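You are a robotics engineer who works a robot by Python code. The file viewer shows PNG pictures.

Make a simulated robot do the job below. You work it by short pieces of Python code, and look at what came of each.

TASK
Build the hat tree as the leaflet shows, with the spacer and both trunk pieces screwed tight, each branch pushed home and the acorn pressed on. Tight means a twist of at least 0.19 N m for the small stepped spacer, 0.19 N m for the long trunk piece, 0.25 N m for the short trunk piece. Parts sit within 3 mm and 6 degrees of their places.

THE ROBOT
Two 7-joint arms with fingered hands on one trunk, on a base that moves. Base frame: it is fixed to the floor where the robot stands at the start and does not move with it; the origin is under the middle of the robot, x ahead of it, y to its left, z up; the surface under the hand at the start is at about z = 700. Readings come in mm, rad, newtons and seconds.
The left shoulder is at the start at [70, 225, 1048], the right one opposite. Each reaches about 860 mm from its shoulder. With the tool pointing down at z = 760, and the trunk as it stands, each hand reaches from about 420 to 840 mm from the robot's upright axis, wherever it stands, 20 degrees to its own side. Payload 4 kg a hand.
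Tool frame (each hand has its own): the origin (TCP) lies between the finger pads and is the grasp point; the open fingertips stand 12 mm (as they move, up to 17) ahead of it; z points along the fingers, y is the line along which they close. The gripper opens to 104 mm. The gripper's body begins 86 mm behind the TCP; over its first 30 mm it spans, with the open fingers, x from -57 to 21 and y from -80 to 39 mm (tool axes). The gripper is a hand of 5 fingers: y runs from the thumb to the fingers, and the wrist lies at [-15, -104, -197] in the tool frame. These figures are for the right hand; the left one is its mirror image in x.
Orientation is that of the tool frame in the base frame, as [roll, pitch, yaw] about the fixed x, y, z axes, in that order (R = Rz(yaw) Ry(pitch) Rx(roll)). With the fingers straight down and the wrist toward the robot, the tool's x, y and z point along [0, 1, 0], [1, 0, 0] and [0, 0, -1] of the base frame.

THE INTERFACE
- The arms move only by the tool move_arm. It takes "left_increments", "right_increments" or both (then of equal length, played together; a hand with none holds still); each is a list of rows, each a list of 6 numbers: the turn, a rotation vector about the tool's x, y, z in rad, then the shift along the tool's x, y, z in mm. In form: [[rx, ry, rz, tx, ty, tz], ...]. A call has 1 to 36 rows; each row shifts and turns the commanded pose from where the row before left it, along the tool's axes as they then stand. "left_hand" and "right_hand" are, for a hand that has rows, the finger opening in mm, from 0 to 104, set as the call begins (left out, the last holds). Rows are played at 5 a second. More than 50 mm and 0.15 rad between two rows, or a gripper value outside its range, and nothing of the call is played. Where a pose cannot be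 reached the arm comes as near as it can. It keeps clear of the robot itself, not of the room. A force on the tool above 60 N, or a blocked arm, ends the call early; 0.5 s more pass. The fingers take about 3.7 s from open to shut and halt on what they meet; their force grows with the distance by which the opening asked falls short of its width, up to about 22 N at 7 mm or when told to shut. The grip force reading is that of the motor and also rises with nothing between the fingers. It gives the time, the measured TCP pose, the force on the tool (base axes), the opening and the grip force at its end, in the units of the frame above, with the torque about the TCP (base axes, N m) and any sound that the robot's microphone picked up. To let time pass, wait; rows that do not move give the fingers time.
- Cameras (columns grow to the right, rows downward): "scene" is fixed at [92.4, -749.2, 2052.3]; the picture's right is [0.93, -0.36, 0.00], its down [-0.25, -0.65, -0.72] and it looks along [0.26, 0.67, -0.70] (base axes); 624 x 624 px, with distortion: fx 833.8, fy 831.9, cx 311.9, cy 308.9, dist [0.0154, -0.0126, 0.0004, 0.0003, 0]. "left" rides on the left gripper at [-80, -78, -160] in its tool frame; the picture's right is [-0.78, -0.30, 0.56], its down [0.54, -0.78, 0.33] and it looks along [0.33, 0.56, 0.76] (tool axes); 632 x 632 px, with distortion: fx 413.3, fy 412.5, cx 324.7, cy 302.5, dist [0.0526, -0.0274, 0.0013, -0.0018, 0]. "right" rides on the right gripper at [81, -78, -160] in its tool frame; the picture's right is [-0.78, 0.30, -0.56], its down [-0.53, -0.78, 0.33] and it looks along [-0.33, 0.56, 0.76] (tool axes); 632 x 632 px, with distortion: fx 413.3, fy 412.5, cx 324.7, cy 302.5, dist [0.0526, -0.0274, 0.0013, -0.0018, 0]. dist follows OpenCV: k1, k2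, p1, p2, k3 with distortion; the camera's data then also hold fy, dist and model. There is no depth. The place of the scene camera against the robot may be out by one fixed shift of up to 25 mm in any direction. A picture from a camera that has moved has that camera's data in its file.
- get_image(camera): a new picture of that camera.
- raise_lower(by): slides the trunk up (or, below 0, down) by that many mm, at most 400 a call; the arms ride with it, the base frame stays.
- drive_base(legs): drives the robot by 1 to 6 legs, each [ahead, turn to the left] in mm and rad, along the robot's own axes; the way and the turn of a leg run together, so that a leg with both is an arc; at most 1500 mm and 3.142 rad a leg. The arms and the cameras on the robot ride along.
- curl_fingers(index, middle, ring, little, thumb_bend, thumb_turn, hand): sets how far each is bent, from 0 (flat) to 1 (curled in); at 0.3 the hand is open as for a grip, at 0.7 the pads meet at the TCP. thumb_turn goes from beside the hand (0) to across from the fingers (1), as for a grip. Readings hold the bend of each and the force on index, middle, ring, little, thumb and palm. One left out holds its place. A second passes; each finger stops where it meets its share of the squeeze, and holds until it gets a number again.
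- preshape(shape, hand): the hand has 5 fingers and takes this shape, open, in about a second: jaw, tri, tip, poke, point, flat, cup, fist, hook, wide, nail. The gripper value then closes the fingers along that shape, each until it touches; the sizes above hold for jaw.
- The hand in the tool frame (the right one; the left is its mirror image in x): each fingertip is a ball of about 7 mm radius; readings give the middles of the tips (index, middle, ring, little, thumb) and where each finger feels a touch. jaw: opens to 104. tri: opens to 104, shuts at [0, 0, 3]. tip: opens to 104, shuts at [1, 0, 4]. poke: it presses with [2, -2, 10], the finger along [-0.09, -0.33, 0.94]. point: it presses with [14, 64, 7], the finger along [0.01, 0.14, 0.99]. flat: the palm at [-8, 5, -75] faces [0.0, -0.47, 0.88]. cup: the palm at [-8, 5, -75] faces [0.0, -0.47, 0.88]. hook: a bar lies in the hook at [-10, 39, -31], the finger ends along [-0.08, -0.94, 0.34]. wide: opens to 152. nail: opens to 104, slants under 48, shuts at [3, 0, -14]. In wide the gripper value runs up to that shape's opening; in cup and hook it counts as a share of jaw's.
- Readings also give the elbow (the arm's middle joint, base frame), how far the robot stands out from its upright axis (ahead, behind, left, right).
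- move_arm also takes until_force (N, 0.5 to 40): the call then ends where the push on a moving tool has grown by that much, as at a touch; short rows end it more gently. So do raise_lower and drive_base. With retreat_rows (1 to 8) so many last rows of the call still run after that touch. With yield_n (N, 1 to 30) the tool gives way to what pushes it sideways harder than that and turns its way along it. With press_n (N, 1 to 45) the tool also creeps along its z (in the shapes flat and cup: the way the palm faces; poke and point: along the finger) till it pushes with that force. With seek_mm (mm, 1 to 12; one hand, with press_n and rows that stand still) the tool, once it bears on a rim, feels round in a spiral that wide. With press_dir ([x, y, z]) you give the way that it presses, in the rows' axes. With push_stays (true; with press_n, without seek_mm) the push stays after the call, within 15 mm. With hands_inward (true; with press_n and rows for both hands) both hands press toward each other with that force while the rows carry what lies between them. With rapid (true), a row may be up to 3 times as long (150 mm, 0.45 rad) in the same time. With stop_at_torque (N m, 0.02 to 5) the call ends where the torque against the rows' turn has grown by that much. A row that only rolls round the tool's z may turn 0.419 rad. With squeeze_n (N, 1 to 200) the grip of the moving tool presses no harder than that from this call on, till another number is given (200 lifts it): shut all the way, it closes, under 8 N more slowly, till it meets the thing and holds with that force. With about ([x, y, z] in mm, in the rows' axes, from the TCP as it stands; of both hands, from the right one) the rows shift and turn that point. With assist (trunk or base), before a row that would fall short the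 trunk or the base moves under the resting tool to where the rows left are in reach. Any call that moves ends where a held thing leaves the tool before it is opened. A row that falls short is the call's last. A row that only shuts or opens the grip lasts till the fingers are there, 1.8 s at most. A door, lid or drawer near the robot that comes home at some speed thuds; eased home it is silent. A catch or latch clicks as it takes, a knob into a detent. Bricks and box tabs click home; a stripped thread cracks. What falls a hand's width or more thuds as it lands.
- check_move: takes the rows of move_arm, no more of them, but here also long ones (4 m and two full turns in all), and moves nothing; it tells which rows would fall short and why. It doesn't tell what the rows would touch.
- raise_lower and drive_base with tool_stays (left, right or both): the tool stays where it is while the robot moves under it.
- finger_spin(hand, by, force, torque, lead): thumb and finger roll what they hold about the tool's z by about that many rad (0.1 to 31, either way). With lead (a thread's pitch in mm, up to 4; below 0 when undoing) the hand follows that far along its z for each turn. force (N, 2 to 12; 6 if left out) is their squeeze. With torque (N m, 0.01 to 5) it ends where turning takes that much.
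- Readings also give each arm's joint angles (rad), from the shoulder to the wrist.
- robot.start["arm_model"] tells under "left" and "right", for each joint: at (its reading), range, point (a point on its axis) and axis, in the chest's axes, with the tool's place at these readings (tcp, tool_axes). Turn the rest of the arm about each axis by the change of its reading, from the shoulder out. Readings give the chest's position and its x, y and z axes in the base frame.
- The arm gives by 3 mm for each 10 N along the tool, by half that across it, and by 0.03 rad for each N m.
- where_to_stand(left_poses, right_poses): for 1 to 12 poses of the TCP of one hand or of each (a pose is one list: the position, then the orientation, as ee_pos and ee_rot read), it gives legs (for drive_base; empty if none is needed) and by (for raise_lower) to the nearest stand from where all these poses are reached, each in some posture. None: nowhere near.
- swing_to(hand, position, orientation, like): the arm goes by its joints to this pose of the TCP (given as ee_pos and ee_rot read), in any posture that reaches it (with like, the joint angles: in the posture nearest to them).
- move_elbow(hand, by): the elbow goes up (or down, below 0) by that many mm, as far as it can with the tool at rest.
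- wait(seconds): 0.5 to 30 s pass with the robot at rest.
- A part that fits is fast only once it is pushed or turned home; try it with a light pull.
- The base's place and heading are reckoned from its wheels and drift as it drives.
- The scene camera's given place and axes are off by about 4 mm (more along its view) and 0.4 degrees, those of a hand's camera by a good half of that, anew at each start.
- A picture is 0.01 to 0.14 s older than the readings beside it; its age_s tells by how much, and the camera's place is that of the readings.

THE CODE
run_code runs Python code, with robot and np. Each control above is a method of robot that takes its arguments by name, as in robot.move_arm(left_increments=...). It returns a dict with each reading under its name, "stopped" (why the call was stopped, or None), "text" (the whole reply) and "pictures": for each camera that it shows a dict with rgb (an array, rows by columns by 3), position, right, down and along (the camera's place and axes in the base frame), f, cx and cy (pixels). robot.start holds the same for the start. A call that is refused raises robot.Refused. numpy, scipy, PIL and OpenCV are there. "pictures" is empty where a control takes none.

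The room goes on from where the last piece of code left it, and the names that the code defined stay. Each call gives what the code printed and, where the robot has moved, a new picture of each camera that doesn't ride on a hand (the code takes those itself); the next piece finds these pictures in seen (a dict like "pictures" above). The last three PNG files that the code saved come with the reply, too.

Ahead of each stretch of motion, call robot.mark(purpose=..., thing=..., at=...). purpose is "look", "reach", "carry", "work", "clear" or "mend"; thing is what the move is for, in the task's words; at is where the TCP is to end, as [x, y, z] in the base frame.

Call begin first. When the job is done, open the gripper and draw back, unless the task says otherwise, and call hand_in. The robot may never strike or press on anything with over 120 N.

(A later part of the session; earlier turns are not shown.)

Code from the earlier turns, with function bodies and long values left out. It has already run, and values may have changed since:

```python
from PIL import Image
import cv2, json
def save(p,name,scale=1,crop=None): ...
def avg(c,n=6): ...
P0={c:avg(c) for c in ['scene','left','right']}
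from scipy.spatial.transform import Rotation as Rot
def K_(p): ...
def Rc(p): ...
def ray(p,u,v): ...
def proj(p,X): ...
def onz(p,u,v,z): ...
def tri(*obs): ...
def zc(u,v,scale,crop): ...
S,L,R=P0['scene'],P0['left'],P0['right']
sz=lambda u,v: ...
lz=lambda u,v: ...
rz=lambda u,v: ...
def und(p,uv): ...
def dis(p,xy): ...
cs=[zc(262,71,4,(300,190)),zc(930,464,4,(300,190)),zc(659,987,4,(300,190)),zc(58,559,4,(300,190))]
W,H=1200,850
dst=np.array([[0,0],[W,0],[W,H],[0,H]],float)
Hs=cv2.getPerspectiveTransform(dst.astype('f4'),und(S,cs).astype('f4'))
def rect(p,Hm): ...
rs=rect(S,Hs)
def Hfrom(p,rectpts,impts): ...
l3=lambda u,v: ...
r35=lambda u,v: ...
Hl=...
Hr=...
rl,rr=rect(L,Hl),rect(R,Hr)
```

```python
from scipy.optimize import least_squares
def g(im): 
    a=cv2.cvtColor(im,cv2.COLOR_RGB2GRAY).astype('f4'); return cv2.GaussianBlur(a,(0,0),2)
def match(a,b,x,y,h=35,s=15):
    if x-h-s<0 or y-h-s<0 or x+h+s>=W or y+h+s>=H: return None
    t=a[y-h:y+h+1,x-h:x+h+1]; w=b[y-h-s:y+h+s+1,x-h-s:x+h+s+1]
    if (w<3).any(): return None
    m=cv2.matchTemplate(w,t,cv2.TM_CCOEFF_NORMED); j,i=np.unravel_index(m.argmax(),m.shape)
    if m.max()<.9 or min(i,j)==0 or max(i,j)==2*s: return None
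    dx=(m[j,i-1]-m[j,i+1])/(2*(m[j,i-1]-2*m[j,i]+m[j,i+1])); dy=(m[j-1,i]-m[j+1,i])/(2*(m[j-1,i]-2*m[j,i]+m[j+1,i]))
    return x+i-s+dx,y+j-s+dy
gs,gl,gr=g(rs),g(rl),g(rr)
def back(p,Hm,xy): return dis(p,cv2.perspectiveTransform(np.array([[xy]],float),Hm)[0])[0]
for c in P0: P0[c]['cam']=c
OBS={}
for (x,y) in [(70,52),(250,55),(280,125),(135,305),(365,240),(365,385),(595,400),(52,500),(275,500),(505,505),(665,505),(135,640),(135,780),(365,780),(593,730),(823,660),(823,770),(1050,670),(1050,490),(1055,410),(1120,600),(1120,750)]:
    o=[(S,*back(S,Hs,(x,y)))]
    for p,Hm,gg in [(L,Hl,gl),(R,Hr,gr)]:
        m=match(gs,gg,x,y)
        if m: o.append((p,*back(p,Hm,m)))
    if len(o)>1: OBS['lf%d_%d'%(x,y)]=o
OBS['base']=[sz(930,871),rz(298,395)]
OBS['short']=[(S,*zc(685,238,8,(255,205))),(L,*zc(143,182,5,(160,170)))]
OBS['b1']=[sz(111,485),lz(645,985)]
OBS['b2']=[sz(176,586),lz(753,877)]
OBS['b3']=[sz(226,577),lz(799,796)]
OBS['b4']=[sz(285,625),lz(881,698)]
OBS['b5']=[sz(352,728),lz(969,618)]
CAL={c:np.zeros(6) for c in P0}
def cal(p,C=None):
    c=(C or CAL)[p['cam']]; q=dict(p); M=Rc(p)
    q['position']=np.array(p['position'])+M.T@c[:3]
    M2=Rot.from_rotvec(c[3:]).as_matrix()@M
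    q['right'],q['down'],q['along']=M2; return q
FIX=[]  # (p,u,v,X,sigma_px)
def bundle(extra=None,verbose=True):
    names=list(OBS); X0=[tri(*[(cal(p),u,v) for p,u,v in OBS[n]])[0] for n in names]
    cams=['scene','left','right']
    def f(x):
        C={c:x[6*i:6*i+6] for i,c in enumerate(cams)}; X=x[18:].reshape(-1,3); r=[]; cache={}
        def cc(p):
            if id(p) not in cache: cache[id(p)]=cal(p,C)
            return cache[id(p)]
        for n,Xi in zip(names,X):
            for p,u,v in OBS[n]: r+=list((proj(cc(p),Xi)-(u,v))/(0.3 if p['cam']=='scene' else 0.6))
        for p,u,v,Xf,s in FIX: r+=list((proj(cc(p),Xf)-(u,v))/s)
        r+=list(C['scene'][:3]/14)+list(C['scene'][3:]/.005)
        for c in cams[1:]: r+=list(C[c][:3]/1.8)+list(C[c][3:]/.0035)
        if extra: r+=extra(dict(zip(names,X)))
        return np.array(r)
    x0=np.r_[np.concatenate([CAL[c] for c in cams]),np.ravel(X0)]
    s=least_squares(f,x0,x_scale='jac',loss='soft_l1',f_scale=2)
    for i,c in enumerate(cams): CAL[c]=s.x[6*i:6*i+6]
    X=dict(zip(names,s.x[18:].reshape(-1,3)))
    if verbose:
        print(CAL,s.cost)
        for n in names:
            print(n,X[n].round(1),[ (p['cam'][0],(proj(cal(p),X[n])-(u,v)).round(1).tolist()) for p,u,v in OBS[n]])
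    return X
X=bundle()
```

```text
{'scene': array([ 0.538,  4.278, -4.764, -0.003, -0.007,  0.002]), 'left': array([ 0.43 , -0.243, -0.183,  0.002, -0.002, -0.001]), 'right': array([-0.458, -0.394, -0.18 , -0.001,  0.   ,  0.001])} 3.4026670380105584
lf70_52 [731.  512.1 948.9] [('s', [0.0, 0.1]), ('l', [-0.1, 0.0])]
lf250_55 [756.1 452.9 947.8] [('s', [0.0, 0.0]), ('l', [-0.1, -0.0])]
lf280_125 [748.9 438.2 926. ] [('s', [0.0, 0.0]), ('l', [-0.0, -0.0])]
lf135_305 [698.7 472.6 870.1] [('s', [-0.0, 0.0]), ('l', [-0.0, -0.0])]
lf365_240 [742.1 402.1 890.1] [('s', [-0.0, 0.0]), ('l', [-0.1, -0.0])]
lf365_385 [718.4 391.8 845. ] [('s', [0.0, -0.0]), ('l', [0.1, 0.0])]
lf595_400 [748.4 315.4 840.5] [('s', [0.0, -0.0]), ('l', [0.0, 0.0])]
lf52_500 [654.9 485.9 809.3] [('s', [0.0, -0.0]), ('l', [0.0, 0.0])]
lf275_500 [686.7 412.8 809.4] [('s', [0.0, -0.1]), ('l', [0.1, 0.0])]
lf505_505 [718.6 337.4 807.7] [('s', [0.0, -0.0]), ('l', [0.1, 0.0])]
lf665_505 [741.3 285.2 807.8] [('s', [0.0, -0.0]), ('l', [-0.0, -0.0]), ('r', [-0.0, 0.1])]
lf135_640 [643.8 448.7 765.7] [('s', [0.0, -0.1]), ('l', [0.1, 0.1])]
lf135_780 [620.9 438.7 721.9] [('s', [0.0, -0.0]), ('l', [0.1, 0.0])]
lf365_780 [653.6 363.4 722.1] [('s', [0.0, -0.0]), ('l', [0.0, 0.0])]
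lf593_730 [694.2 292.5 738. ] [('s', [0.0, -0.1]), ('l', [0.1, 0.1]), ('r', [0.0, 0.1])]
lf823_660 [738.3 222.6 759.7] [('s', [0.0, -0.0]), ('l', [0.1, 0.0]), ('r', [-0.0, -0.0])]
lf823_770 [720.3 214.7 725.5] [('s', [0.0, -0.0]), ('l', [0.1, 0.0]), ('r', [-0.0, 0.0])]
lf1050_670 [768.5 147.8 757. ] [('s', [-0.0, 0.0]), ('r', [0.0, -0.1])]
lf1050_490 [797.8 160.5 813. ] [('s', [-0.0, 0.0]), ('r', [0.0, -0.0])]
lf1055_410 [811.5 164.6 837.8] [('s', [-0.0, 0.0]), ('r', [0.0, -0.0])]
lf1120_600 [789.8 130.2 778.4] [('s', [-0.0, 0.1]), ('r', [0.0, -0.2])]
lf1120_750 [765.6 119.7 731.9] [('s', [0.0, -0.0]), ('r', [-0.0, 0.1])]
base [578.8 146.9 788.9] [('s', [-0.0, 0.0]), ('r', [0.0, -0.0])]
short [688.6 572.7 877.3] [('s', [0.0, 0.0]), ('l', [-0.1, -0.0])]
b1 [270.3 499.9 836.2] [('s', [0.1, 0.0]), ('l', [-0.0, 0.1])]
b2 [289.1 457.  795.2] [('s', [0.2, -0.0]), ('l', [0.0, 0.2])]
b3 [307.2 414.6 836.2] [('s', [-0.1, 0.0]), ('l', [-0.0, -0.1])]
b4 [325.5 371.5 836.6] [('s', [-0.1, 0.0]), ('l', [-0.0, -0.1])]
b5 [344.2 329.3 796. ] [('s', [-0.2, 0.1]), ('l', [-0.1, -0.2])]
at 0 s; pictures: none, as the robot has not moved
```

```python
Sc,Lc,Rcc=cal(S),cal(L),cal(R)
s8=lambda u,v:(Sc,)+zc(u,v,8,(255,205))
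s4=lambda u,v:(Sc,)+zc(u,v,4,(140,195))
l4=lambda u,v:(Lc,)+zc(u,v,4,(400,50))
l5=lambda u,v:(Lc,)+zc(u,v,5,(160,170))
l16=lambda u,v:(Lc,)+zc(u,v,1.6,(0,0))
r16=lambda u,v:(Rcc,)+zc(u,v,1.6,(0,0))
def onvert(p,u,v,xy):
    o,d=ray(p,u,v); t=((np.array(xy)[:2]-o[:2])@d[:2])/(d[:2]@d[:2]); return o+t*d
print('rack bottom corner',onz(*s8(233,822),700),tri(s8(233,822),l5(760,882)))
print('rack top corner',tri(s8(233,735),l5(683,846)))
zr=730
print('rack left',onz(*s8(40,605),zr))
for uv in [(465,500),(380,445),(545,452)]: print('spacer bottom',onz(*s8(*uv),zr))
c=onz(*s8(465,500),zr)
for v in [212,285,360]: print(onvert(*s8(467,v),c))
print('long tip',tri(s4(590,507),l4(481,88)))
lt=tri(s4(590,507),l4(481,88))[0]
print('long top',onvert(*l4(545,355),lt), 'thread start',onvert(*l4(533,285),lt))
print('long bottom',onz(*l4(700,905),700))
print('acorn',tri(s8(243,560),l5(458,860)))
for uv in [(138,853),(300,778),(360,915),(192,992)]: print('collar',onz(*l4(*uv),716))
for uv in [(372,945),(208,1012)]: print('collar b',onz(*l4(*uv),700))
for uv in [(100,222),(437,335),(420,625),(3,585)]: print('leg',onz(*r16(*uv),745))
print('b6',onz(*s4(414,779),795.5),'b7',onz(*s4(477,778),836.3))
for uv in [(68,635),(472,975),(558,918)]: print('rack',onz(*s4(*uv),730))
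print(onz(*s4(472,1015),700))
for uv in [(143,372),(420,624),(585,624),(624,575),(520,385),(258,287)]: print('table',onz(Sc,*uv,700))
print('leaflet',[ tri((Sc,*cs[0]),(Lc,*l3(17,348))), tri((Sc,*cs[3]),(Lc,*l3(690,845))),onz(Sc,*cs[2],700),onz(Sc,*cs[1],965)])
```

```text
rack bottom corner [550.232 570.73  700.   ] (array([552.1, 576.2, 694.3]), [0.1, 0.1])
rack top corner (array([552.2, 575.4, 729.4]), [0.6, 0.6])
rack left [518.639 648.811 730.   ]
spacer bottom [653.115 647.544 730.   ]
spacer bottom [638.348 680.416 730.   ]
spacer bottom [683.854 659.403 730.   ]
[652.952 647.61  840.767]
[653.13  647.538 813.507]
[653.316 647.464 784.935]
long tip (array([458. , 286.4, 951.7]), [0.4, 0.4])
long top [458.288 287.158 902.63 ] thread start [458.04  286.503 917.046]
long bottom [456.212 286.392 700.   ]
acorn (array([576.1, 630.4, 745.3]), [0.4, 0.4])
collar [542.37  386.071 716.   ]
collar [534.38 340.95 716.  ]
collar [491.118 348.251 716.   ]
collar [497.177 392.946 716.   ]
collar b [489.988 349.947 700.   ]
collar b [497.736 393.741 700.   ]
leg [632.949 292.895 745.   ]
leg [723.897  87.163 745.   ]
leg [509.403   4.823 745.   ]
leg [428.158 205.303 745.   ]
b6 [363.187 286.693 795.5  ] b7 [382.503 242.625 836.3  ]
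rack [235.174 505.238 730.   ]
rack [364.791 210.796 730.   ]
rack [416.093 228.687 730.   ]
[363.072 209.368 700.   ]
table [197.861 490.704 700.   ]
table [ 500.287 -230.78   700.   ]
table [ 758.181 -330.684  700.   ]
table [ 874.122 -280.361  700.   ]
table [938.254 164.58  700.   ]
table [516.954 658.91  700.   ]
leaflet [(array([730.2, 539.9, 963.6]), [0.5, 0.5]), (array([589.9, 477.4, 700.5]), [0.1, 0.1]), array([760.885,  87.05 , 700.   ]), array([898.674, 146.666, 965.   ])]
at 0 s; pictures: none, as the robot has not moved
```

```python
AM=robot.start['arm_model']
def rv(v): return Rot.from_rotvec(v).as_matrix()
def axang(k,t):
    k=np.asarray(k);Kx=np.array([[0,-k[2],k[1]],[k[2],0,-k[0]],[-k[1],k[0],0]]);return np.eye(3)+np.sin(t)*Kx+(1-np.cos(t))*Kx@Kx
AMn={h:{k:np.array(v,float) for k,v in AM[h].items()} for h in AM}
for h in AMn: AMn[h]['axis']/=np.linalg.norm(AMn[h]['axis'],axis=1)[:,None]
def fk(h,q):
    m=AMn[h];Rm=np.eye(3);t=np.zeros(3);pts=[];axs=[]
    for i in range(7):
        p=Rm@m['point'][i]+t;a=Rm@m['axis'][i];pts.append(p);axs.append(a)
        Q=axang(a,q[i]-m['at'][i]);Rm=Q@Rm;t=Q@(t-p)+p
    return Rm@m['tcp']+t,Rm@m['tool_axes'].T,np.array(pts),np.array(axs)
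def down(yaw):  # tool down, tool y pointing along azimuth yaw (deg)
    a=np.radians(yaw);y=np.array([np.cos(a),np.sin(a),0]);z=np.array([0,0,-1.]);return np.c_[np.cross(y,z),y,z]
def eul(Rm): return Rot.from_matrix(Rm).as_euler('xyz').tolist()
def pose6(p,Rm): return [float(x) for x in p]+eul(Rm)
ST=robot.start
def cur(h): return np.array(ST[h+'_ee_pos'],float),Rot.from_euler('xyz',ST[h+'_ee_rot']).as_matrix()
print(robot.where_to_stand(left_poses=[pose6([661,670,828],down(23.6)),pose6([661,670,900],down(23.6)),pose6([688,573,860],down(23.6)),pose6([579,147,900],down(0))])['text'])
for uv in [(20,905),(120,925),(205,1005)]: print([onz(*r16(*uv),z).round() for z in (150,250,300)])
for uv in [(222,545),(250,540),(207,440)]: print([onz(Sc,*uv,z).round() for z in (0,300,500,660)])
def rows_to(p0,R0,p1,R1,n):
    w=Rot.from_matrix(R0.T@R1).as_rotvec()/n; rows=[];Rm=R0
    for i in range(n):
        rows.append(list(w)+list(Rm.T@(np.array(p1)-p0)/n)); Rm=Rm@rv(w)
    return [[float(x) for x in r] for r in rows]
p,Rm=cur('left')
r=robot.check_move(left_increments=rows_to(p,Rm,[661,670,900],down(23.6),1)+[[0,0,0,0,0,72]]);print(r['text']); print(r.keys())
```

```text
legs: [[0.0, 0.785], [106.1, 0.0], [0.0, -1.047]]
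by: 0.0
[array([259.,  78., 150.]), array([269.,  85., 250.]), array([274.,  89., 300.])]
[array([268., -24., 150.]), array([277.,  -7., 250.]), array([281.,   2., 300.])]
[array([ 223., -153.,  150.]), array([ 237., -122.,  250.]), array([ 244., -107.,  300.])]
[array([309., 437.,   0.]), array([277., 263., 300.]), array([256., 147., 500.]), array([239.,  54., 660.])]
[array([385., 424.,   0.]), array([342., 251., 300.]), array([313., 137., 500.]), array([290.,  45., 660.])]
[array([371., 794.,   0.]), array([330., 568., 300.]), array([303., 417., 500.]), array([281., 296., 660.])]
every row is in reach
left fingertips at the last pose, as now bent (base frame): [[716.0, 687.0, 824.0], [710.0, 703.0, 823.0], [704.0, 719.0, 827.0], [696.0, 732.0, 846.0], [607.0, 646.0, 826.0]]
dict_keys(['stopped', 'text', 'every row is in reach', 'left fingertips at the last pose, as now bent (base frame)', 'pictures'])
at 0 s; pictures: scene
```

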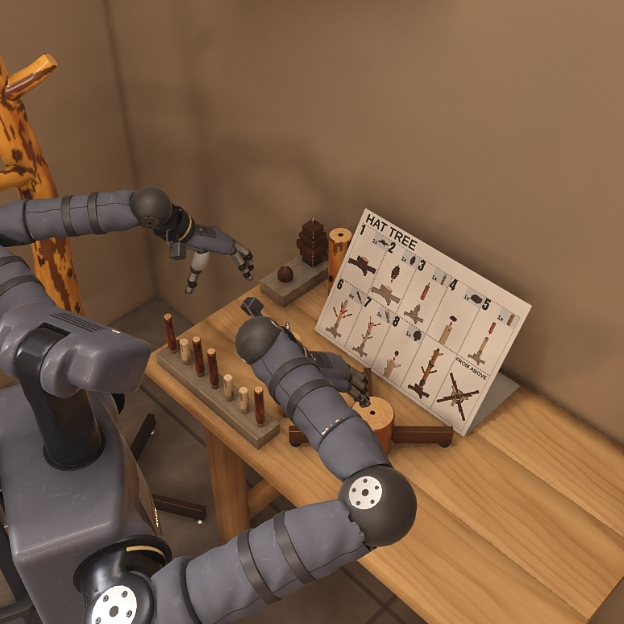

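```python
for uv in [(150,420),(203,515)]: print('coat tree legs',onz(Sc,*uv,30).round())
for uv,z in [((65,300),600),((30,180),1000),((10,100),1200),((50,62),1300)]: print(onz(Sc,*uv,z).round())
HUB=np.array([578.8,146.9,788.9])
p,Rm=cur('left');pr,Rr=cur('right')
for z in [890,800,700]:
  for sg in [1,-1]:
    rows=rows_to(p,Rm,[HUB[0],HUB[1],z],down(0),1)+[[0,0,sg*np.radians(15),0,0,0]]*14
    rows=[[0]*6]+rows
    rr_=rows_to(pr,Rr,[400,-330,980],down(0),1)+[[0]*6]*15
    r=robot.check_move(left_increments=rows,right_increments=rr_);print(z,sg,r['text'][:700],'\n')
```

```text
coat tree legs [226. 907.  30.]
coat tree legs [284. 527.  30.]
[ 79. 893. 600.]
[  75.  844. 1000.]
[  80.  829. 1200.]
[ 167.  758. 1300.]
890 1 left hand would fall short: row 16 (row 16: joint 6, 7 at its end (1 is at the shoulder); short by 1.0 mm and 0.209 rad; another posture of the arm reaches the last pose; with assist the robot looks for a place from which the rows are in reach)
left fingertips at the last pose, as now bent (base frame): [[531.0, 180.0, 887.0], [522.0, 166.0, 886.0], [513.0, 152.0, 890.0], [508.0, 137.0, 909.0], [630.0, 117.0, 888.0]]
right fingertips at the last pose, as now bent (base frame): [[458.0, -323.0, 976.0], [459.0, -340.0, 975.0], [459.0, -357.0, 979.0], [457.0, -372.0, 998.0], [341.0, -329.0, 977.0]] 

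890 -1 left hand would fall short: row 13, 14, 15, 16 (row 13: joint 3, 7 at its end (1 is at the shoulder); short by 1.0 mm and 0.314 rad; another posture of the arm reaches the last pose; with assist the robot looks for a place from which the rows are in reach)
left fingertips at the last pose, as now bent (base frame): [[526.0, 122.0, 887.0], [533.0, 107.0, 886.0], [541.0, 92.0, 890.0], [551.0, 80.0, 909.0], [630.0, 176.0, 888.0]]
right fingertips at the last pose, as now bent (base frame): [[458.0, -323.0, 976.0], [459.0, -340.0, 975.0], [459.0, -357.0, 979.0], [457.0, -372.0, 998.0], [341.0, -329.0, 977.0]] 

800 1 left hand would fall short: row 16 (row 16: joint 6, 7 at its end (1 is at the shoulder); short by 1.0 mm and 0.052 rad; another posture of the arm reaches the last pose; with assist the robot looks for a place from which the rows are in reach)
left fingertips at the last pose, as now bent (base frame): [[531.0, 180.0, 797.0], [522.0, 166.0, 796.0], [513.0, 152.0, 800.0], [508.0, 137.0, 819.0], [630.0, 117.0, 798.0]]
right fingertips at the last pose, as now bent (base frame): [[458.0, -323.0, 976.0], [459.0, -340.0, 975.0], [459.0, -357.0, 979.0], [457.0, -372.0, 998.0], [341.0, -329.0, 977.0]] 

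800 -1 left hand would fall short: row 12, 13, 14, 15, 16 (row 12: joint 3, 7 at its end (1 is at the shoulder); short by 2.0 mm and 0.07 rad; another posture of the arm reaches the last pose; with assist the robot looks for a place from which the rows are in reach)
left fingertips at the last pose, as now bent (base frame): [[525.0, 122.0, 797.0], [533.0, 107.0, 796.0], [541.0, 92.0, 800.0], [551.0, 80.0, 819.0], [630.0, 176.0, 798.0]]
right fingertips at the last pose, as now bent (base frame): [[458.0, -323.0, 976.0], [459.0, -340.0, 975.0], [459.0, -357.0, 979.0], [457.0, -372.0, 998.0], [341.0, -329.0, 977.0]] 

700 1 left hand would fall short: row 16 (row 16: joint 6, 7 at its end (1 is at the shoulder); short by 2.0 mm and 0.209 rad; another posture of the arm reaches the last pose; with assist the robot looks for a place from which the rows are in reach)
left fingertips at the last pose, as now bent (base frame): [[531.0, 180.0, 697.0], [522.0, 166.0, 696.0], [513.0, 152.0, 700.0], [508.0, 137.0, 719.0], [630.0, 117.0, 698.0]]
right fingertips at the last pose, as now bent (base frame): [[458.0, -323.0, 976.0], [459.0, -340.0, 975.0], [459.0, -357.0, 979.0], [457.0, -372.0, 998.0], [341.0, -329.0, 977.0]] 

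700 -1 left hand would fall short: row 13, 14, 15, 16 (row 13: joint 3, 7 at its end (1 is at the shoulder); short by 3.0 mm and 0.279 rad; another posture of the arm reaches the last pose; with assist the robot looks for a place from which the rows are in reach)
left fingertips at the last pose, as now bent (base frame): [[525.0, 122.0, 697.0], [533.0, 107.0, 696.0], [541.0, 92.0, 700.0], [551.0, 80.0, 719.0], [630.0, 176.0, 698.0]]
right fingertips at the last pose, as now bent (base frame): [[458.0, -323.0, 976.0], [459.0, -340.0, 975.0], [459.0, -357.0, 979.0], [457.0, -372.0, 998.0], [341.0, -329.0, 977.0]]
at 0 s; pictures: scene
```

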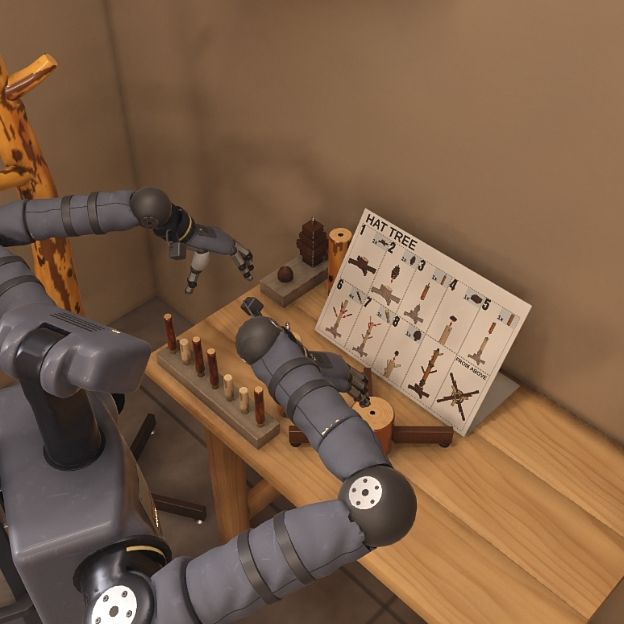

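```python
TA=np.radians(23.55);A_=np.array([np.cos(TA),np.sin(TA),0]);L_=np.array([-np.sin(TA),np.cos(TA),0]);Z_=np.array([0,0,1.])
al=lambda X:np.array([X@A_,X@L_,X[2]]).round(1)
r35c=lambda u,v:(Rcc,)+zc(u,v,3.5,(0,0))
for uv in [(497,196),(695,290),(0,767),(470,750)]: print('table',al(onz(*r16(*uv),700)))
for uv in [(158,299),(120,322),(185,320)]: print('floor corner',al(onz(Sc,*uv,0)))
for uv in [(623,437),(560,400)]: print('back edge',al(onz(Sc,*uv,700)))
print(tri(l4(237,370),r35c(240,473)),tri(l4(243,405),r35c(190,488)),tri(s4(921,691),r35c(240,473)))
def overlay(p,polys,name,scale,crop):
    from PIL import ImageDraw
    im=Image.fromarray(p['rgb']).crop(crop);im=im.resize((int(im.width*scale),int(im.height*scale)),Image.BICUBIC);d=ImageDraw.Draw(im)
    for P_ in polys:
        uv=np.atleast_2d(proj(p,P_));uv=(uv-crop[:2]+.5)*scale-.5
        if len(uv)==1: 
            u,v=uv[0];d.line([u-5,v,u+5,v],fill=(0,255,0));d.line([u,v-5,u,v+5],fill=(0,255,0))
        else: d.line([tuple(x) for x in uv],fill=(0,255,255),width=1)
    if name: im.save(name)
    return im
def circ(c,r,n=(0,0,1)):
    n=np.array(n,float);n/=np.linalg.norm(n);e=np.cross(n,[1,0.1,0.01]);e/=np.linalg.norm(e);f=np.cross(n,e);t=np.linspace(0,2*np.pi,49)[:,None]
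    return np.array(c)+r*(np.cos(t)*e+np.sin(t)*f)
def sq(c,w,yaw):
    t=np.radians(yaw+45+90*np.arange(5));return np.array(c)+w/2**.5*np.c_[np.cos(t),np.sin(t),0*t]
SP=np.array([661.5,669.5,0])
overlay(Sc,[sq(SP+Z_*z,w,23.55) for z,w in [(730,34),(840,34),(818,44),(796,53),(774,53)]]+[np.array([SP+Z_*840,SP+Z_*868]),circ(X['short'],24),circ([576,630.5,742],16)],'s.png',8,(255,205,375,315))
overlay(Rcc,[circ(HUB,44),circ(HUB,5),circ(HUB-Z_*80,45)],'r.png',3.5,(0,120,290,410))
```

```text
table [ 930.7 -301.2  700. ]
table [ 934.9 -602.5  700. ]
table [395.3   2.4 700. ]
table [ 393.3 -262.   700. ]
floor corner [ 934.7 1184.4    0. ]
floor corner [ 769.6 1183.7    0. ]
floor corner [ 936. 1033.    0.]
back edge [ 958.3 -449.7  700. ]
back edge [ 951. -307.  700.]
(array([643.5, 293.7, 739.8]), [0.6, 0.6]) (array([629.3, 298.2, 741.7]), [0.0, 0.0]) (array([643.2, 293.4, 741. ]), [0.2, 0.2])
at 0 s; pictures: s.png, r.png
```

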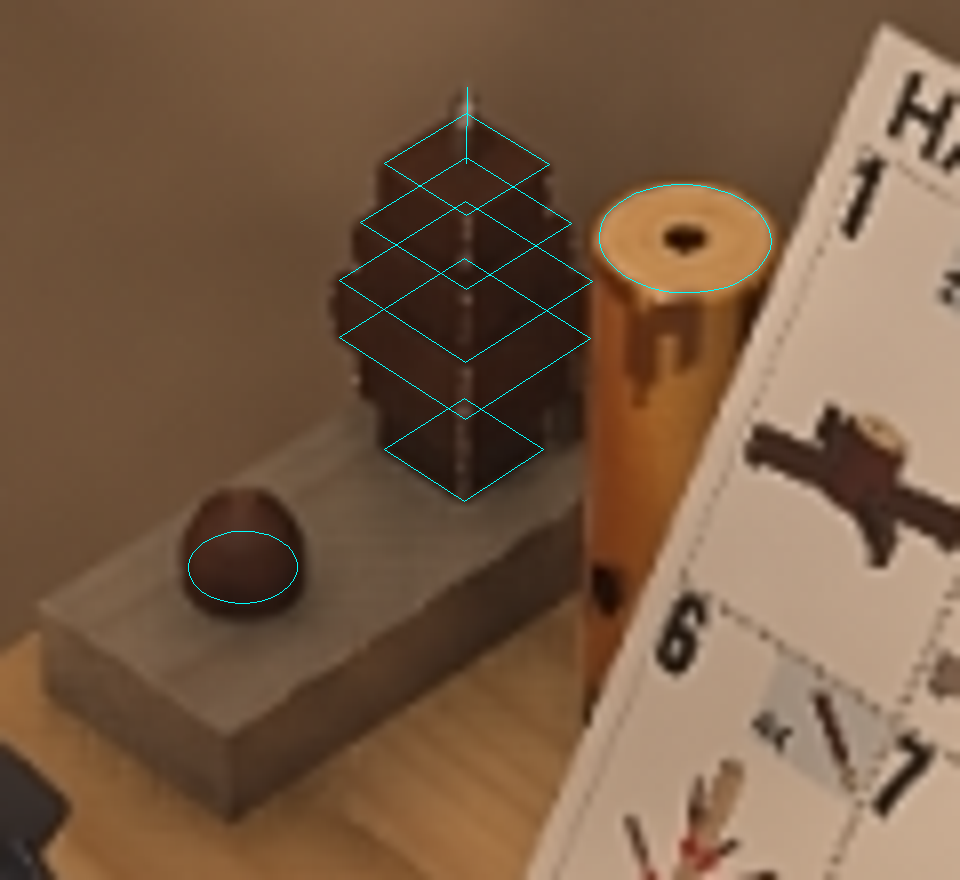

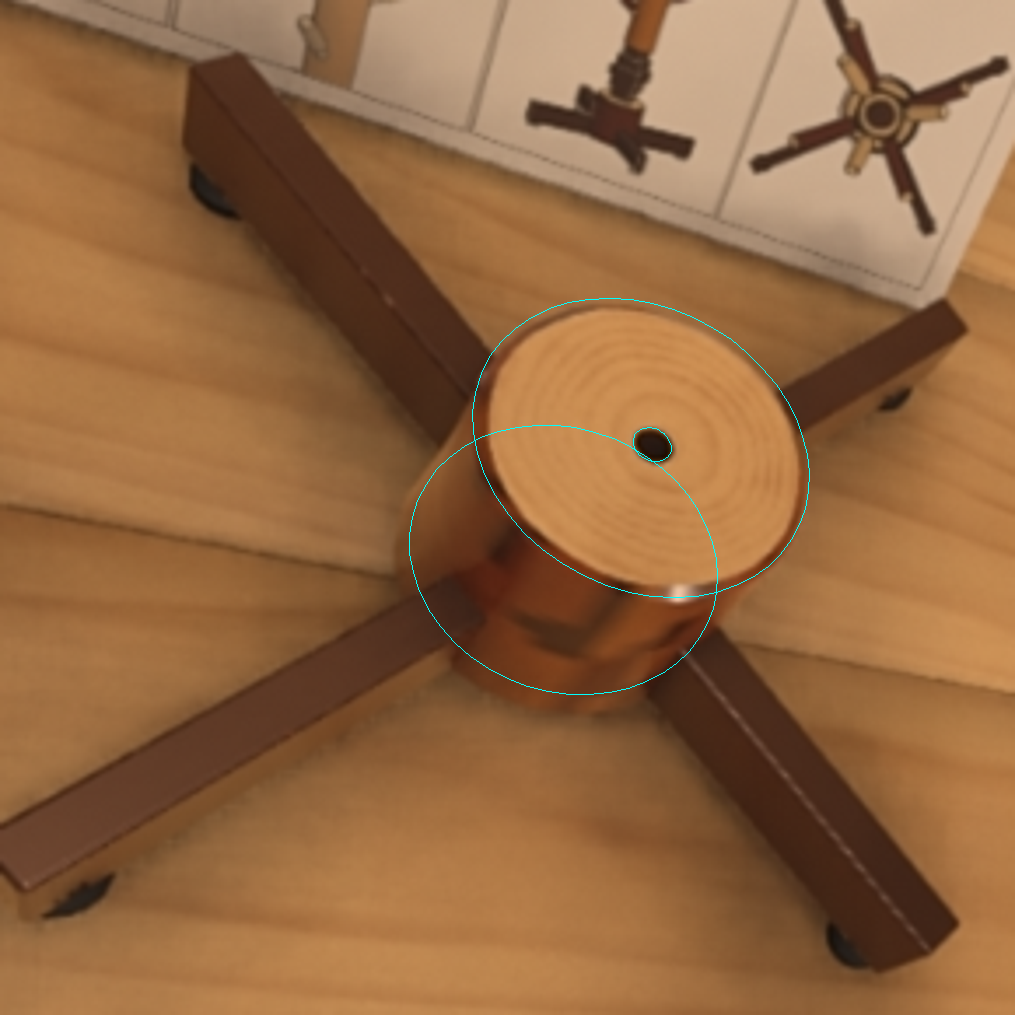

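```python
def boost(p,gm=.6,k=1.0):
    q=dict(p);q['rgb']=np.clip(255*k*(p['rgb']/255.)**gm,0,255).astype('uint8');return q
T=lambda a,l,z:A_*a+L_*l+Z_*z
overlay(boost(Sc,1,2.2),[np.array([T(935,1184,0),T(935,1100,0)]),np.array([T(935,1184,700),T(935,1184,1200)])],'s.png',4,(70,100,290,360))
overlay(boost(Sc,1,1.3),[np.array([T(932,-300,700),T(932,-350,700)])],'s2.png',7,(490,340,624,470))
p,Rm=cur('left')
pts=[p+Rm@np.array([-6,y,z]) for y in (20,40,60,80) for z in (0,-20,-40,-60,-80)]
overlay(boost(Sc,1,1.5),[x[None] for x in pts]+[(p+Rm@np.array(ST['left_fingertips'][4]))[None]],'s3.png',10,(170,215,270,305))
```

```text
at 0 s; pictures: s.png, s2.png, s3.png
```

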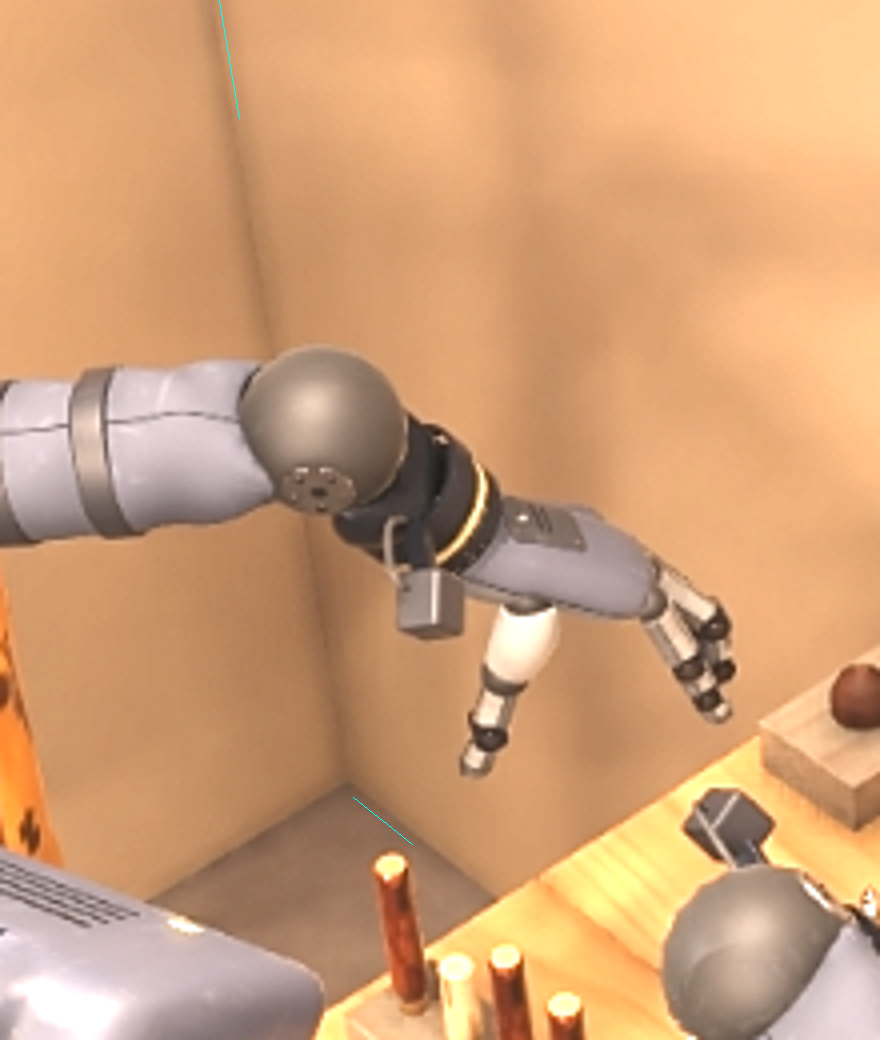

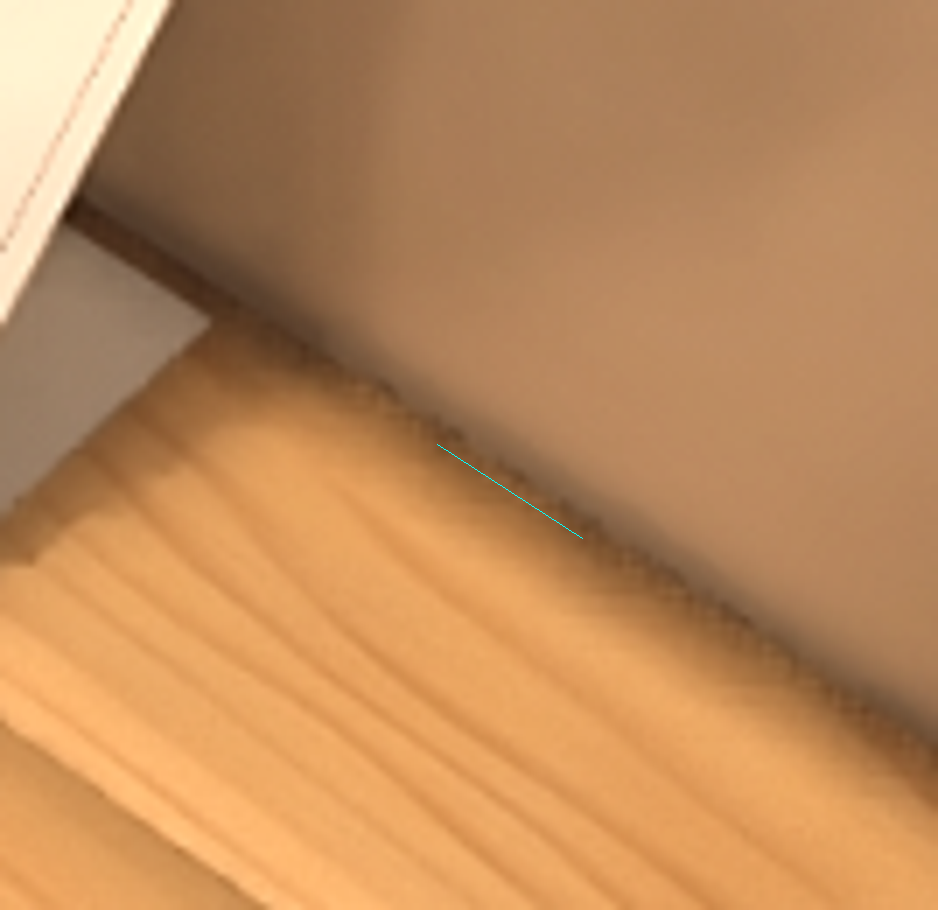

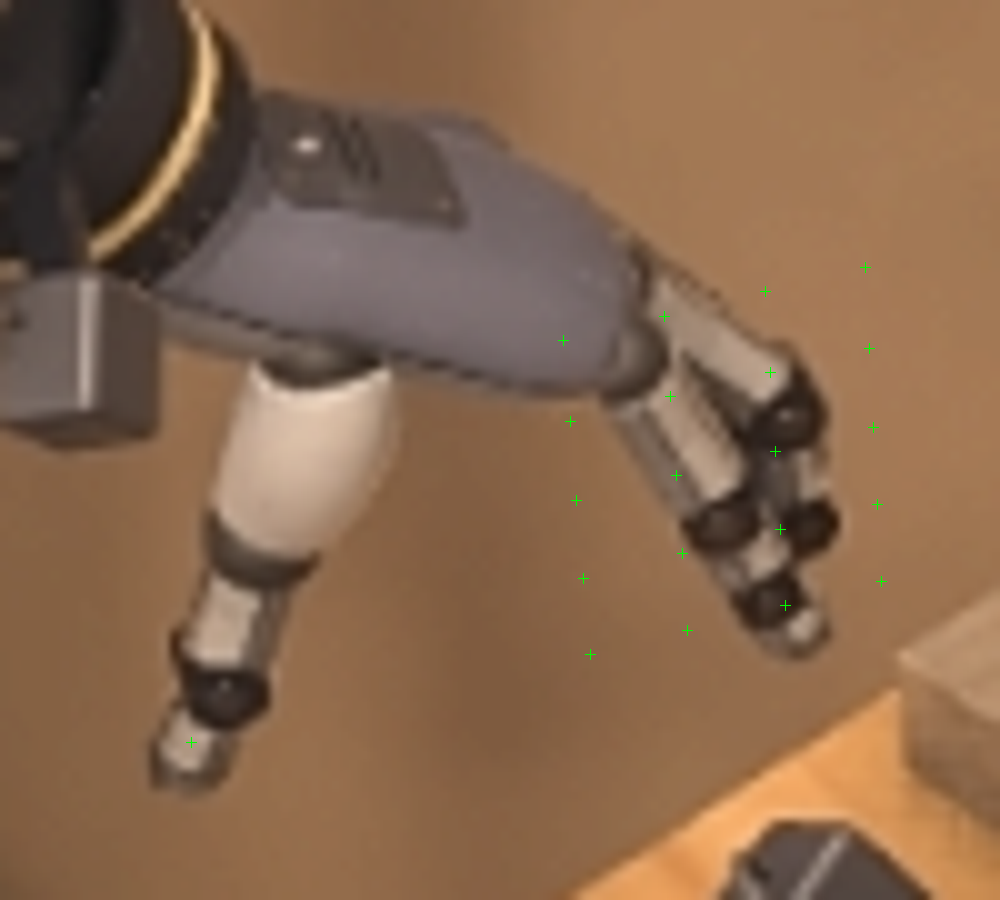

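```python
from scipy.spatial.transform import Slerp
LOG=[]
CMD={}
def upd(r,show=True,hands=('left','right')):
    global ST
    if 'left_ee_pos' in r: ST=r
    LOG.append({k:v for k,v in r.items() if k!='pictures'})
    if show:
        known=set(robot.start.keys())
        print('t',r.get('time'),'stopped:',r['stopped'],{k:v for k,v in r.items() if k not in known})
        for h in hands:
            p,Rm=cur(h)
            print(' ',h,p,'z',Rm[:,2],'yaw %.1f'%np.degrees(np.arctan2(Rm[1,1],Rm[0,1])),'F',r[h+'_wrist_force'],'T',r[h+'_wrist_torque'],'op',r[h+'_opening'],'ff',r[h+'_finger forces'])
    return r
def make_path(p0,R0,wps,blend=60,N=400):
    ps=[np.array(p0,float)]+[np.array(w[0],float) for w in wps]; Rs=[R0]+[w[1] for w in wps]
    rots=Rot.from_matrix(np.array(Rs))
    seg=[max(np.linalg.norm(ps[i+1]-ps[i]),300*(rots[i].inv()*rots[i+1]).magnitude(),1e-3) for i in range(len(ps)-1)]
    k=np.r_[0,np.cumsum(seg)];s=np.linspace(0,k[-1],N)
    sl=Slerp(k,rots);ps=np.array(ps)
    lin=lambda t:np.array([np.interp(t,k,ps[:,j]) for j in range(3)]).T
    Pp=lin(s);Q=sl(np.clip(s,0,k[-1])).as_quat()
    for i in range(1,len(k)-1):
        b=min(blend if np.isscalar(blend) else blend[i-1],seg[i-1]/2,seg[i]/2)
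        m=np.abs(s-k[i])<b;u=((s[m]-k[i]+b)/(2*b))[:,None]
        Pp[m]=(1-u)**2*lin(k[i]-b)+2*u*(1-u)*ps[i]+u**2*lin(k[i]+b)
        va=(rots[i].inv()*sl(k[i]-b)).as_rotvec();vb=(rots[i].inv()*sl(k[i]+b)).as_rotvec()
        if m.any(): Q[m]=(rots[i]*Rot.from_rotvec((1-u)**2*va+u**2*vb)).as_quat()
    return s,Pp,Rot.from_quat(Q)
def profile(n):
    w=np.ones(n);r=min(3,n//3)
    for i in range(r): w[i]=w[n-1-i]=(i+1)/(r+1)
    return np.cumsum(w)/w.sum()
def nrows(Ls,v):
    n=1
    while np.diff(np.r_[0,profile(n)]).max()*Ls>v: n+=1
    return n
def sample(path,n):
    s,Pp,Rs=path;t=np.clip(profile(n)*s[-1],0,s[-1])
    return list(zip(np.array([np.interp(t,s,Pp[:,j]) for j in range(3)]).T,Slerp(s,Rs)(t).as_matrix()))
def to_rows(p0,R0,poses):
    rows=[]
    for p,Rm in poses:
        rows.append([float(x) for x in np.r_[Rot.from_matrix(R0.T@Rm).as_rotvec(),R0.T@(p-p0)]]);p0,R0=p,Rm
    return rows
def plan(left=None,right=None,v=36,blend=60,n=None):
    W_={h:w for h,w in (('left',left),('right',right)) if w}
    paths={h:make_path(*cur(h),w,blend) for h,w in W_.items()}
    n=n or max(nrows(p[0][-1],v) for p in paths.values())
    return {h+'_increments':to_rows(*cur(h),sample(paths[h],n)) for h in paths}
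def chk(left=None,right=None,v=36,blend=60):
    a=plan(left,right,v,blend);n=len(next(iter(a.values())))
    if n>36: a=plan(left,right,v,blend,36)
    t=robot.check_move(**a)['text'];print(n,'rows:',' | '.join(x for x in t.split('\n') if 'fingertips at' not in x));return 'every row is in reach' in t
def go(left=None,right=None,v=36,blend=60,hold=0,check=True,**kw):
    a=plan(left,right,v,blend)
    if check and not chk(left,right,v,blend): raise RuntimeError('unreachable')
    a={k:r+[[0.]*6]*hold for k,r in a.items()};n=len(next(iter(a.values())))
    for i in range(0,n,36):
        r=robot.move_arm(**{k:x[i:i+36] for k,x in a.items()},**kw)
        if r['stopped']: break
    return upd(r,hands=[k.split('_')[0] for k in a])
def snap(c,n=4):
    p=avg(c,n);p['cam']=c;p['st']={k:v for k,v in ST.items() if k not in('pictures','text','arm_model')};return p
def tilt(yaw,t): return down(yaw)@rv([-np.radians(t),0,0])   # t>0: fingers point forward
def mark(pu,th,at): robot.mark(purpose=pu,thing=th,at=[float(x) for x in at])
r35b=lambda u,v:(Rcc,)+zc(u,v,3.5,(0,120))
e=(onz(*r35b(958,923),741)+onz(*r35b(930,950),741))/2;print('leg end',e)
LEGD=(e-HUB)*[1,1,0];print(np.linalg.norm(LEGD));LEGD/=np.linalg.norm(LEGD);print(np.degrees(np.arctan2(LEGD[1],LEGD[0])))
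RH=tilt(55,25);print(RH)
PR=HUB*[1,1,0]+LEGD*125+Z_*741-RH@np.array([2,-2,10])
def camat(h,p,Rm):
    p0,R0=np.array(robot.start[h+'_ee_pos']),Rot.from_euler('xyz',robot.start[h+'_ee_rot']).as_matrix();q=dict(P0[h])
    q['position']=p+Rm@R0.T@(P0[h]['position']-p0)
    for k in('right','down','along'): q[k]=Rm@R0.T@P0[h][k]
    return q
print(PR,proj(camat('right',PR,RH),[HUB,HUB+Z_*50,HUB+Z_*110,HUB+Z_*150]),camat('right',PR,RH)['position'])
chk(left=[(SP+Z_*915-A_*25,down(23.55))],right=[(PR+Z_*45,RH)])
```

```text
leg end [517.871  -2.569 741.   ]
161.4104406686951
-112.17776301065905
[[-0.819  0.52   0.242]
 [ 0.574  0.742  0.346]
 [ 0.     0.423 -0.906]]
[531.869  28.024 750.908] [[326.48  186.82 ]
 [380.558 121.693]
 [461.557  23.841]
 [528.071 -56.075]] [387.236 -38.405 861.706]
13 rows: every row is in reach
at 0 s; pictures: scene
```

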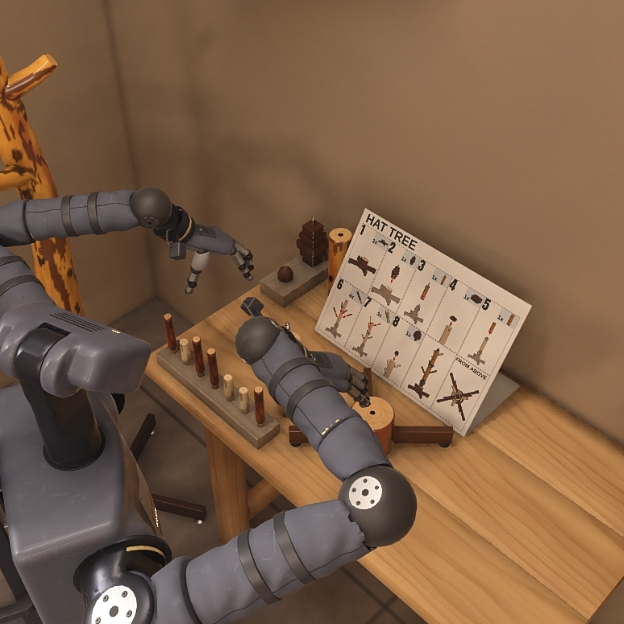

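```python
RH=tilt(55,31);PR=HUB*[1,1,0]+LEGD*125+Z_*741-RH@np.array([2,-2,10])
mark('reach','small stepped spacer',SP+Z_*830)
upd(robot.preshape(shape='tri',hand='left'),False);upd(robot.preshape(shape='poke',hand='right'),False)
r=go(left=[(SP+Z_*925-A_*25,down(23.55))],right=[(PR+Z_*45,RH)],left_hand=58)
print(r['text'])
P1={c:snap(c) for c in P0}
save(P1['left'],'l.png',1.6);save(P1['right'],'r.png',1.6)
```

```text
13 rows: every row is in reach
t 5.6 stopped: None {"left joints allow a turn about the tool's z of": [0.175, -1.047], "right joints allow a turn about the tool's z of": [0.349, -1.571]}
  left [640.3 659.6 923.7] z [-0.004  0.003 -1.   ] yaw 23.5 F [-0.7, -0.5, 0.5] T [0.01, 0.01, 0.01] op 57.7 ff [0.1, 0.0, 0.1, 0.1, 0.0, 0.0]
  right [533.2  26.7 794. ] z [ 0.299  0.422 -0.856] yaw 55.1 F [-1.1, -0.2, 0.4] T [-0.04, -0.01, 0.02] op 0.2 ff [0.0, 0.1, 0.0, 0.0, 0.1, 0.0]
time: 5.6
left_ee_pos: [640.3, 659.6, 923.7]
left_ee_rot: [-3.139, -0.004, 1.981]
left_wrist_force: [-0.7, -0.5, 0.5]
left_wrist_torque: [0.01, 0.01, 0.01]
left_opening: 57.7
left_grip_force: 0.0
left_shape: tri
left_bend: [0.48, 0.48, 0.95, 0.96, 0.48, 1.0]
left_finger forces: [0.1, 0.0, 0.1, 0.1, 0.0, 0.0]
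left_fingertips: [[-8.9, 35.6, 4.1], [9.4, 36.1, 4.0], [24.8, -7.2, -54.8], [35.7, -7.8, -61.1], [0.4, -37.0, 2.9]]
left_joint angles: [1.438, 0.92, -0.716, 0.593, 0.916, -1.248, -0.07]
left_elbow: [280.4, 478.3, 1034.3]
right_ee_pos: [533.2, 26.7, 794.0]
right_ee_rot: [2.598, 0.003, 2.531]
right_wrist_force: [-1.1, -0.2, 0.4]
right_wrist_torque: [-0.04, -0.01, 0.02]
right_opening: 0.2
right_grip_force: 0.1
right_shape: poke
right_bend: [0.71, 0.93, 0.95, 0.96, 1.0, 1.0]
right_finger forces: [0.0, 0.1, 0.0, 0.0, 0.1, 0.0]
right_fingertips: [[3.1, 0.3, 2.9], [-9.1, -3.8, -46.2], [-24.5, -6.7, -55.4], [-37.8, -8.5, -60.5], [5.6, -3.7, -41.5]]
right_joint angles: [1.309, 0.696, -1.698, 1.92, -2.852, 0.346, -2.07]
right_elbow: [324.6, -422.5, 977.0]
left joints allow a turn about the tool's z of: [0.175, -1.047]
right joints allow a turn about the tool's z of: [0.349, -1.571]
trunk travel left (down, up): [-543.0, 397.0]
robot x, y, heading: [2.3, 1.6, 0.002]
stands out: [702.0, 270.0, 725.0, 488.0]
chest position: [0.2, 0.2, 1047.6]
chest axes: [[1.0, 0.0, -0.0001], [0.0, 1.0, -0.0001], [0.0001, 0.0001, 1.0]]
at 6 s; pictures: scene, l.png, r.png
```

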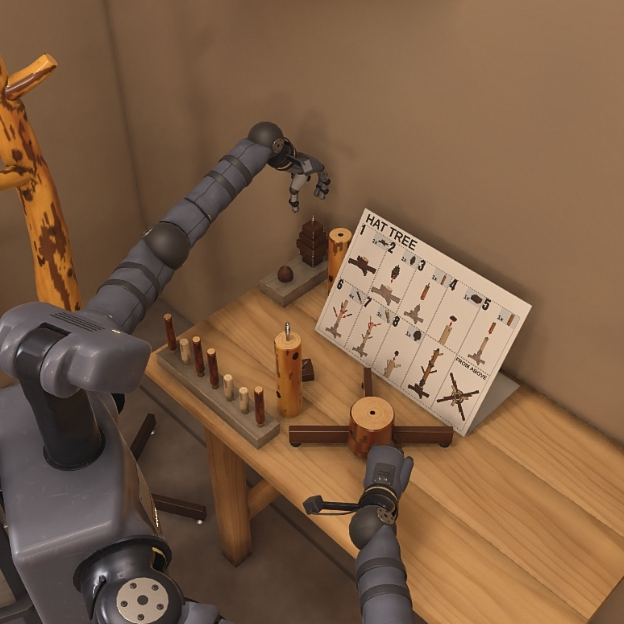

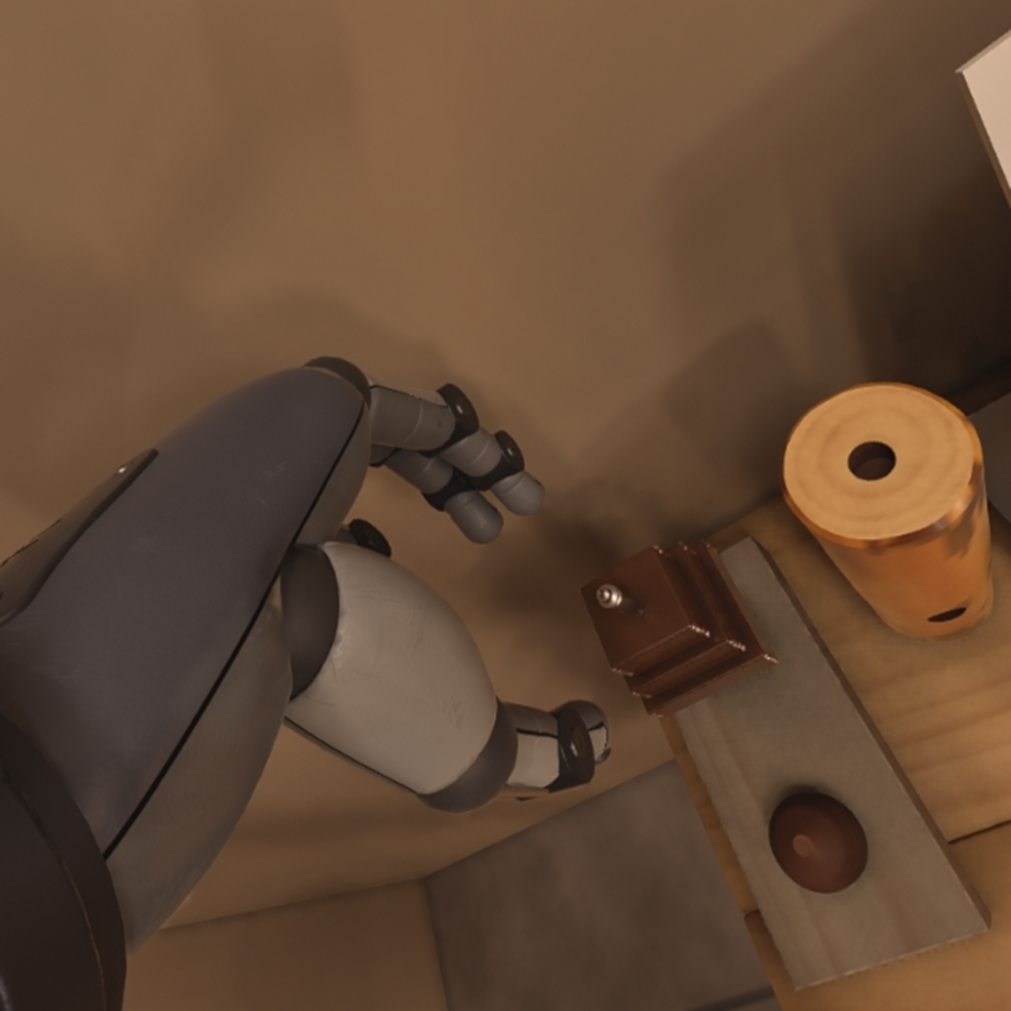

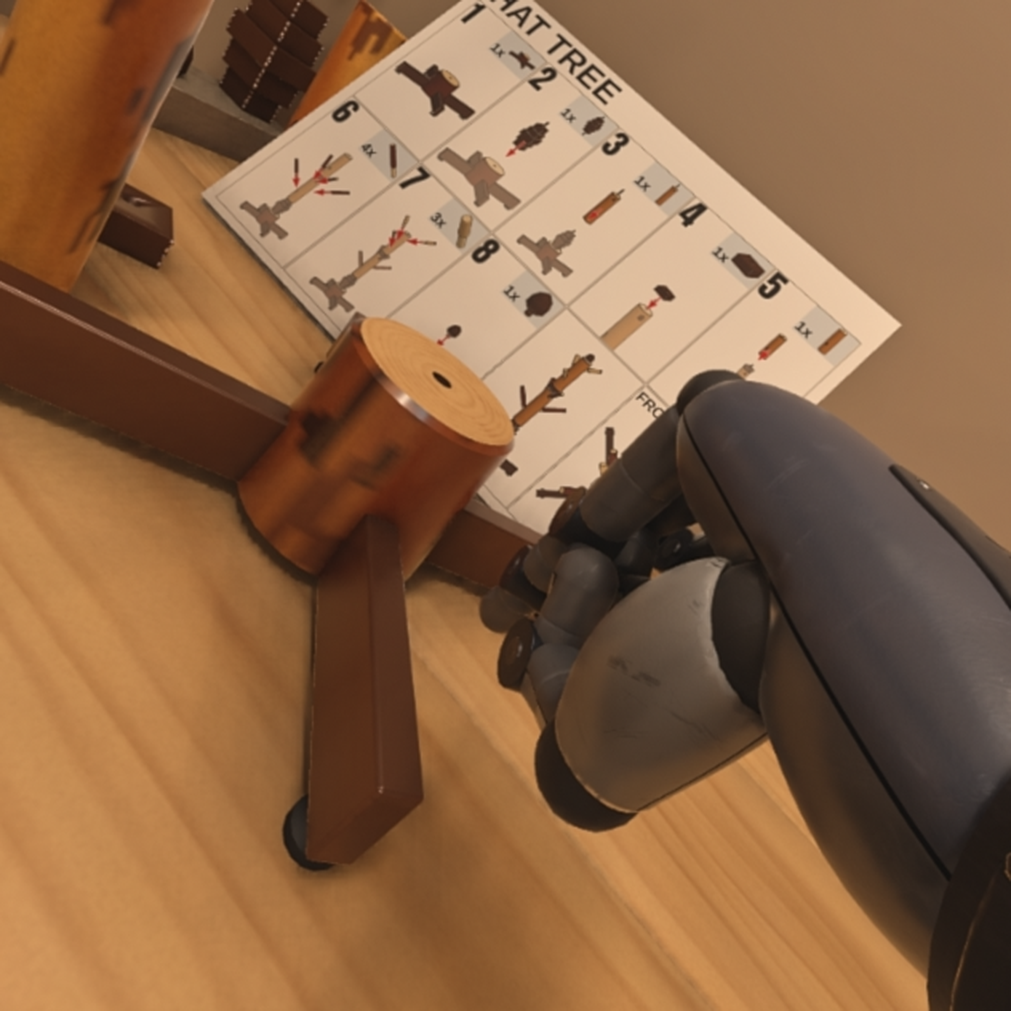

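```python
L1,R1,S1=P1['left'],P1['right'],P1['scene']
overlay(boost(cal(L1),.8,1.2),[sq(SP+Z_*z,w,23.55) for z,w in [(840,36)]]+[np.array([SP+Z_*840,SP+Z_*868]),circ(X['short'],24),circ([576,630.5,742],18)],'l.png',3,(332,220,632,580))
overlay(boost(cal(R1),.8,1.2),[circ(HUB,42),HUB[None],(HUB*[1,1,0]+LEGD*125+Z_*741)[None],(cur('right')[0]+cur('right')[1]@ST['right_fingertips'][0])[None]],'r.png',3,(100,180,420,550))
save(boost(S1,.8,1.2),'s.png',6,(260,310,430,460))
```

```text
at 6 s; pictures: l.png, r.png, s.png
```

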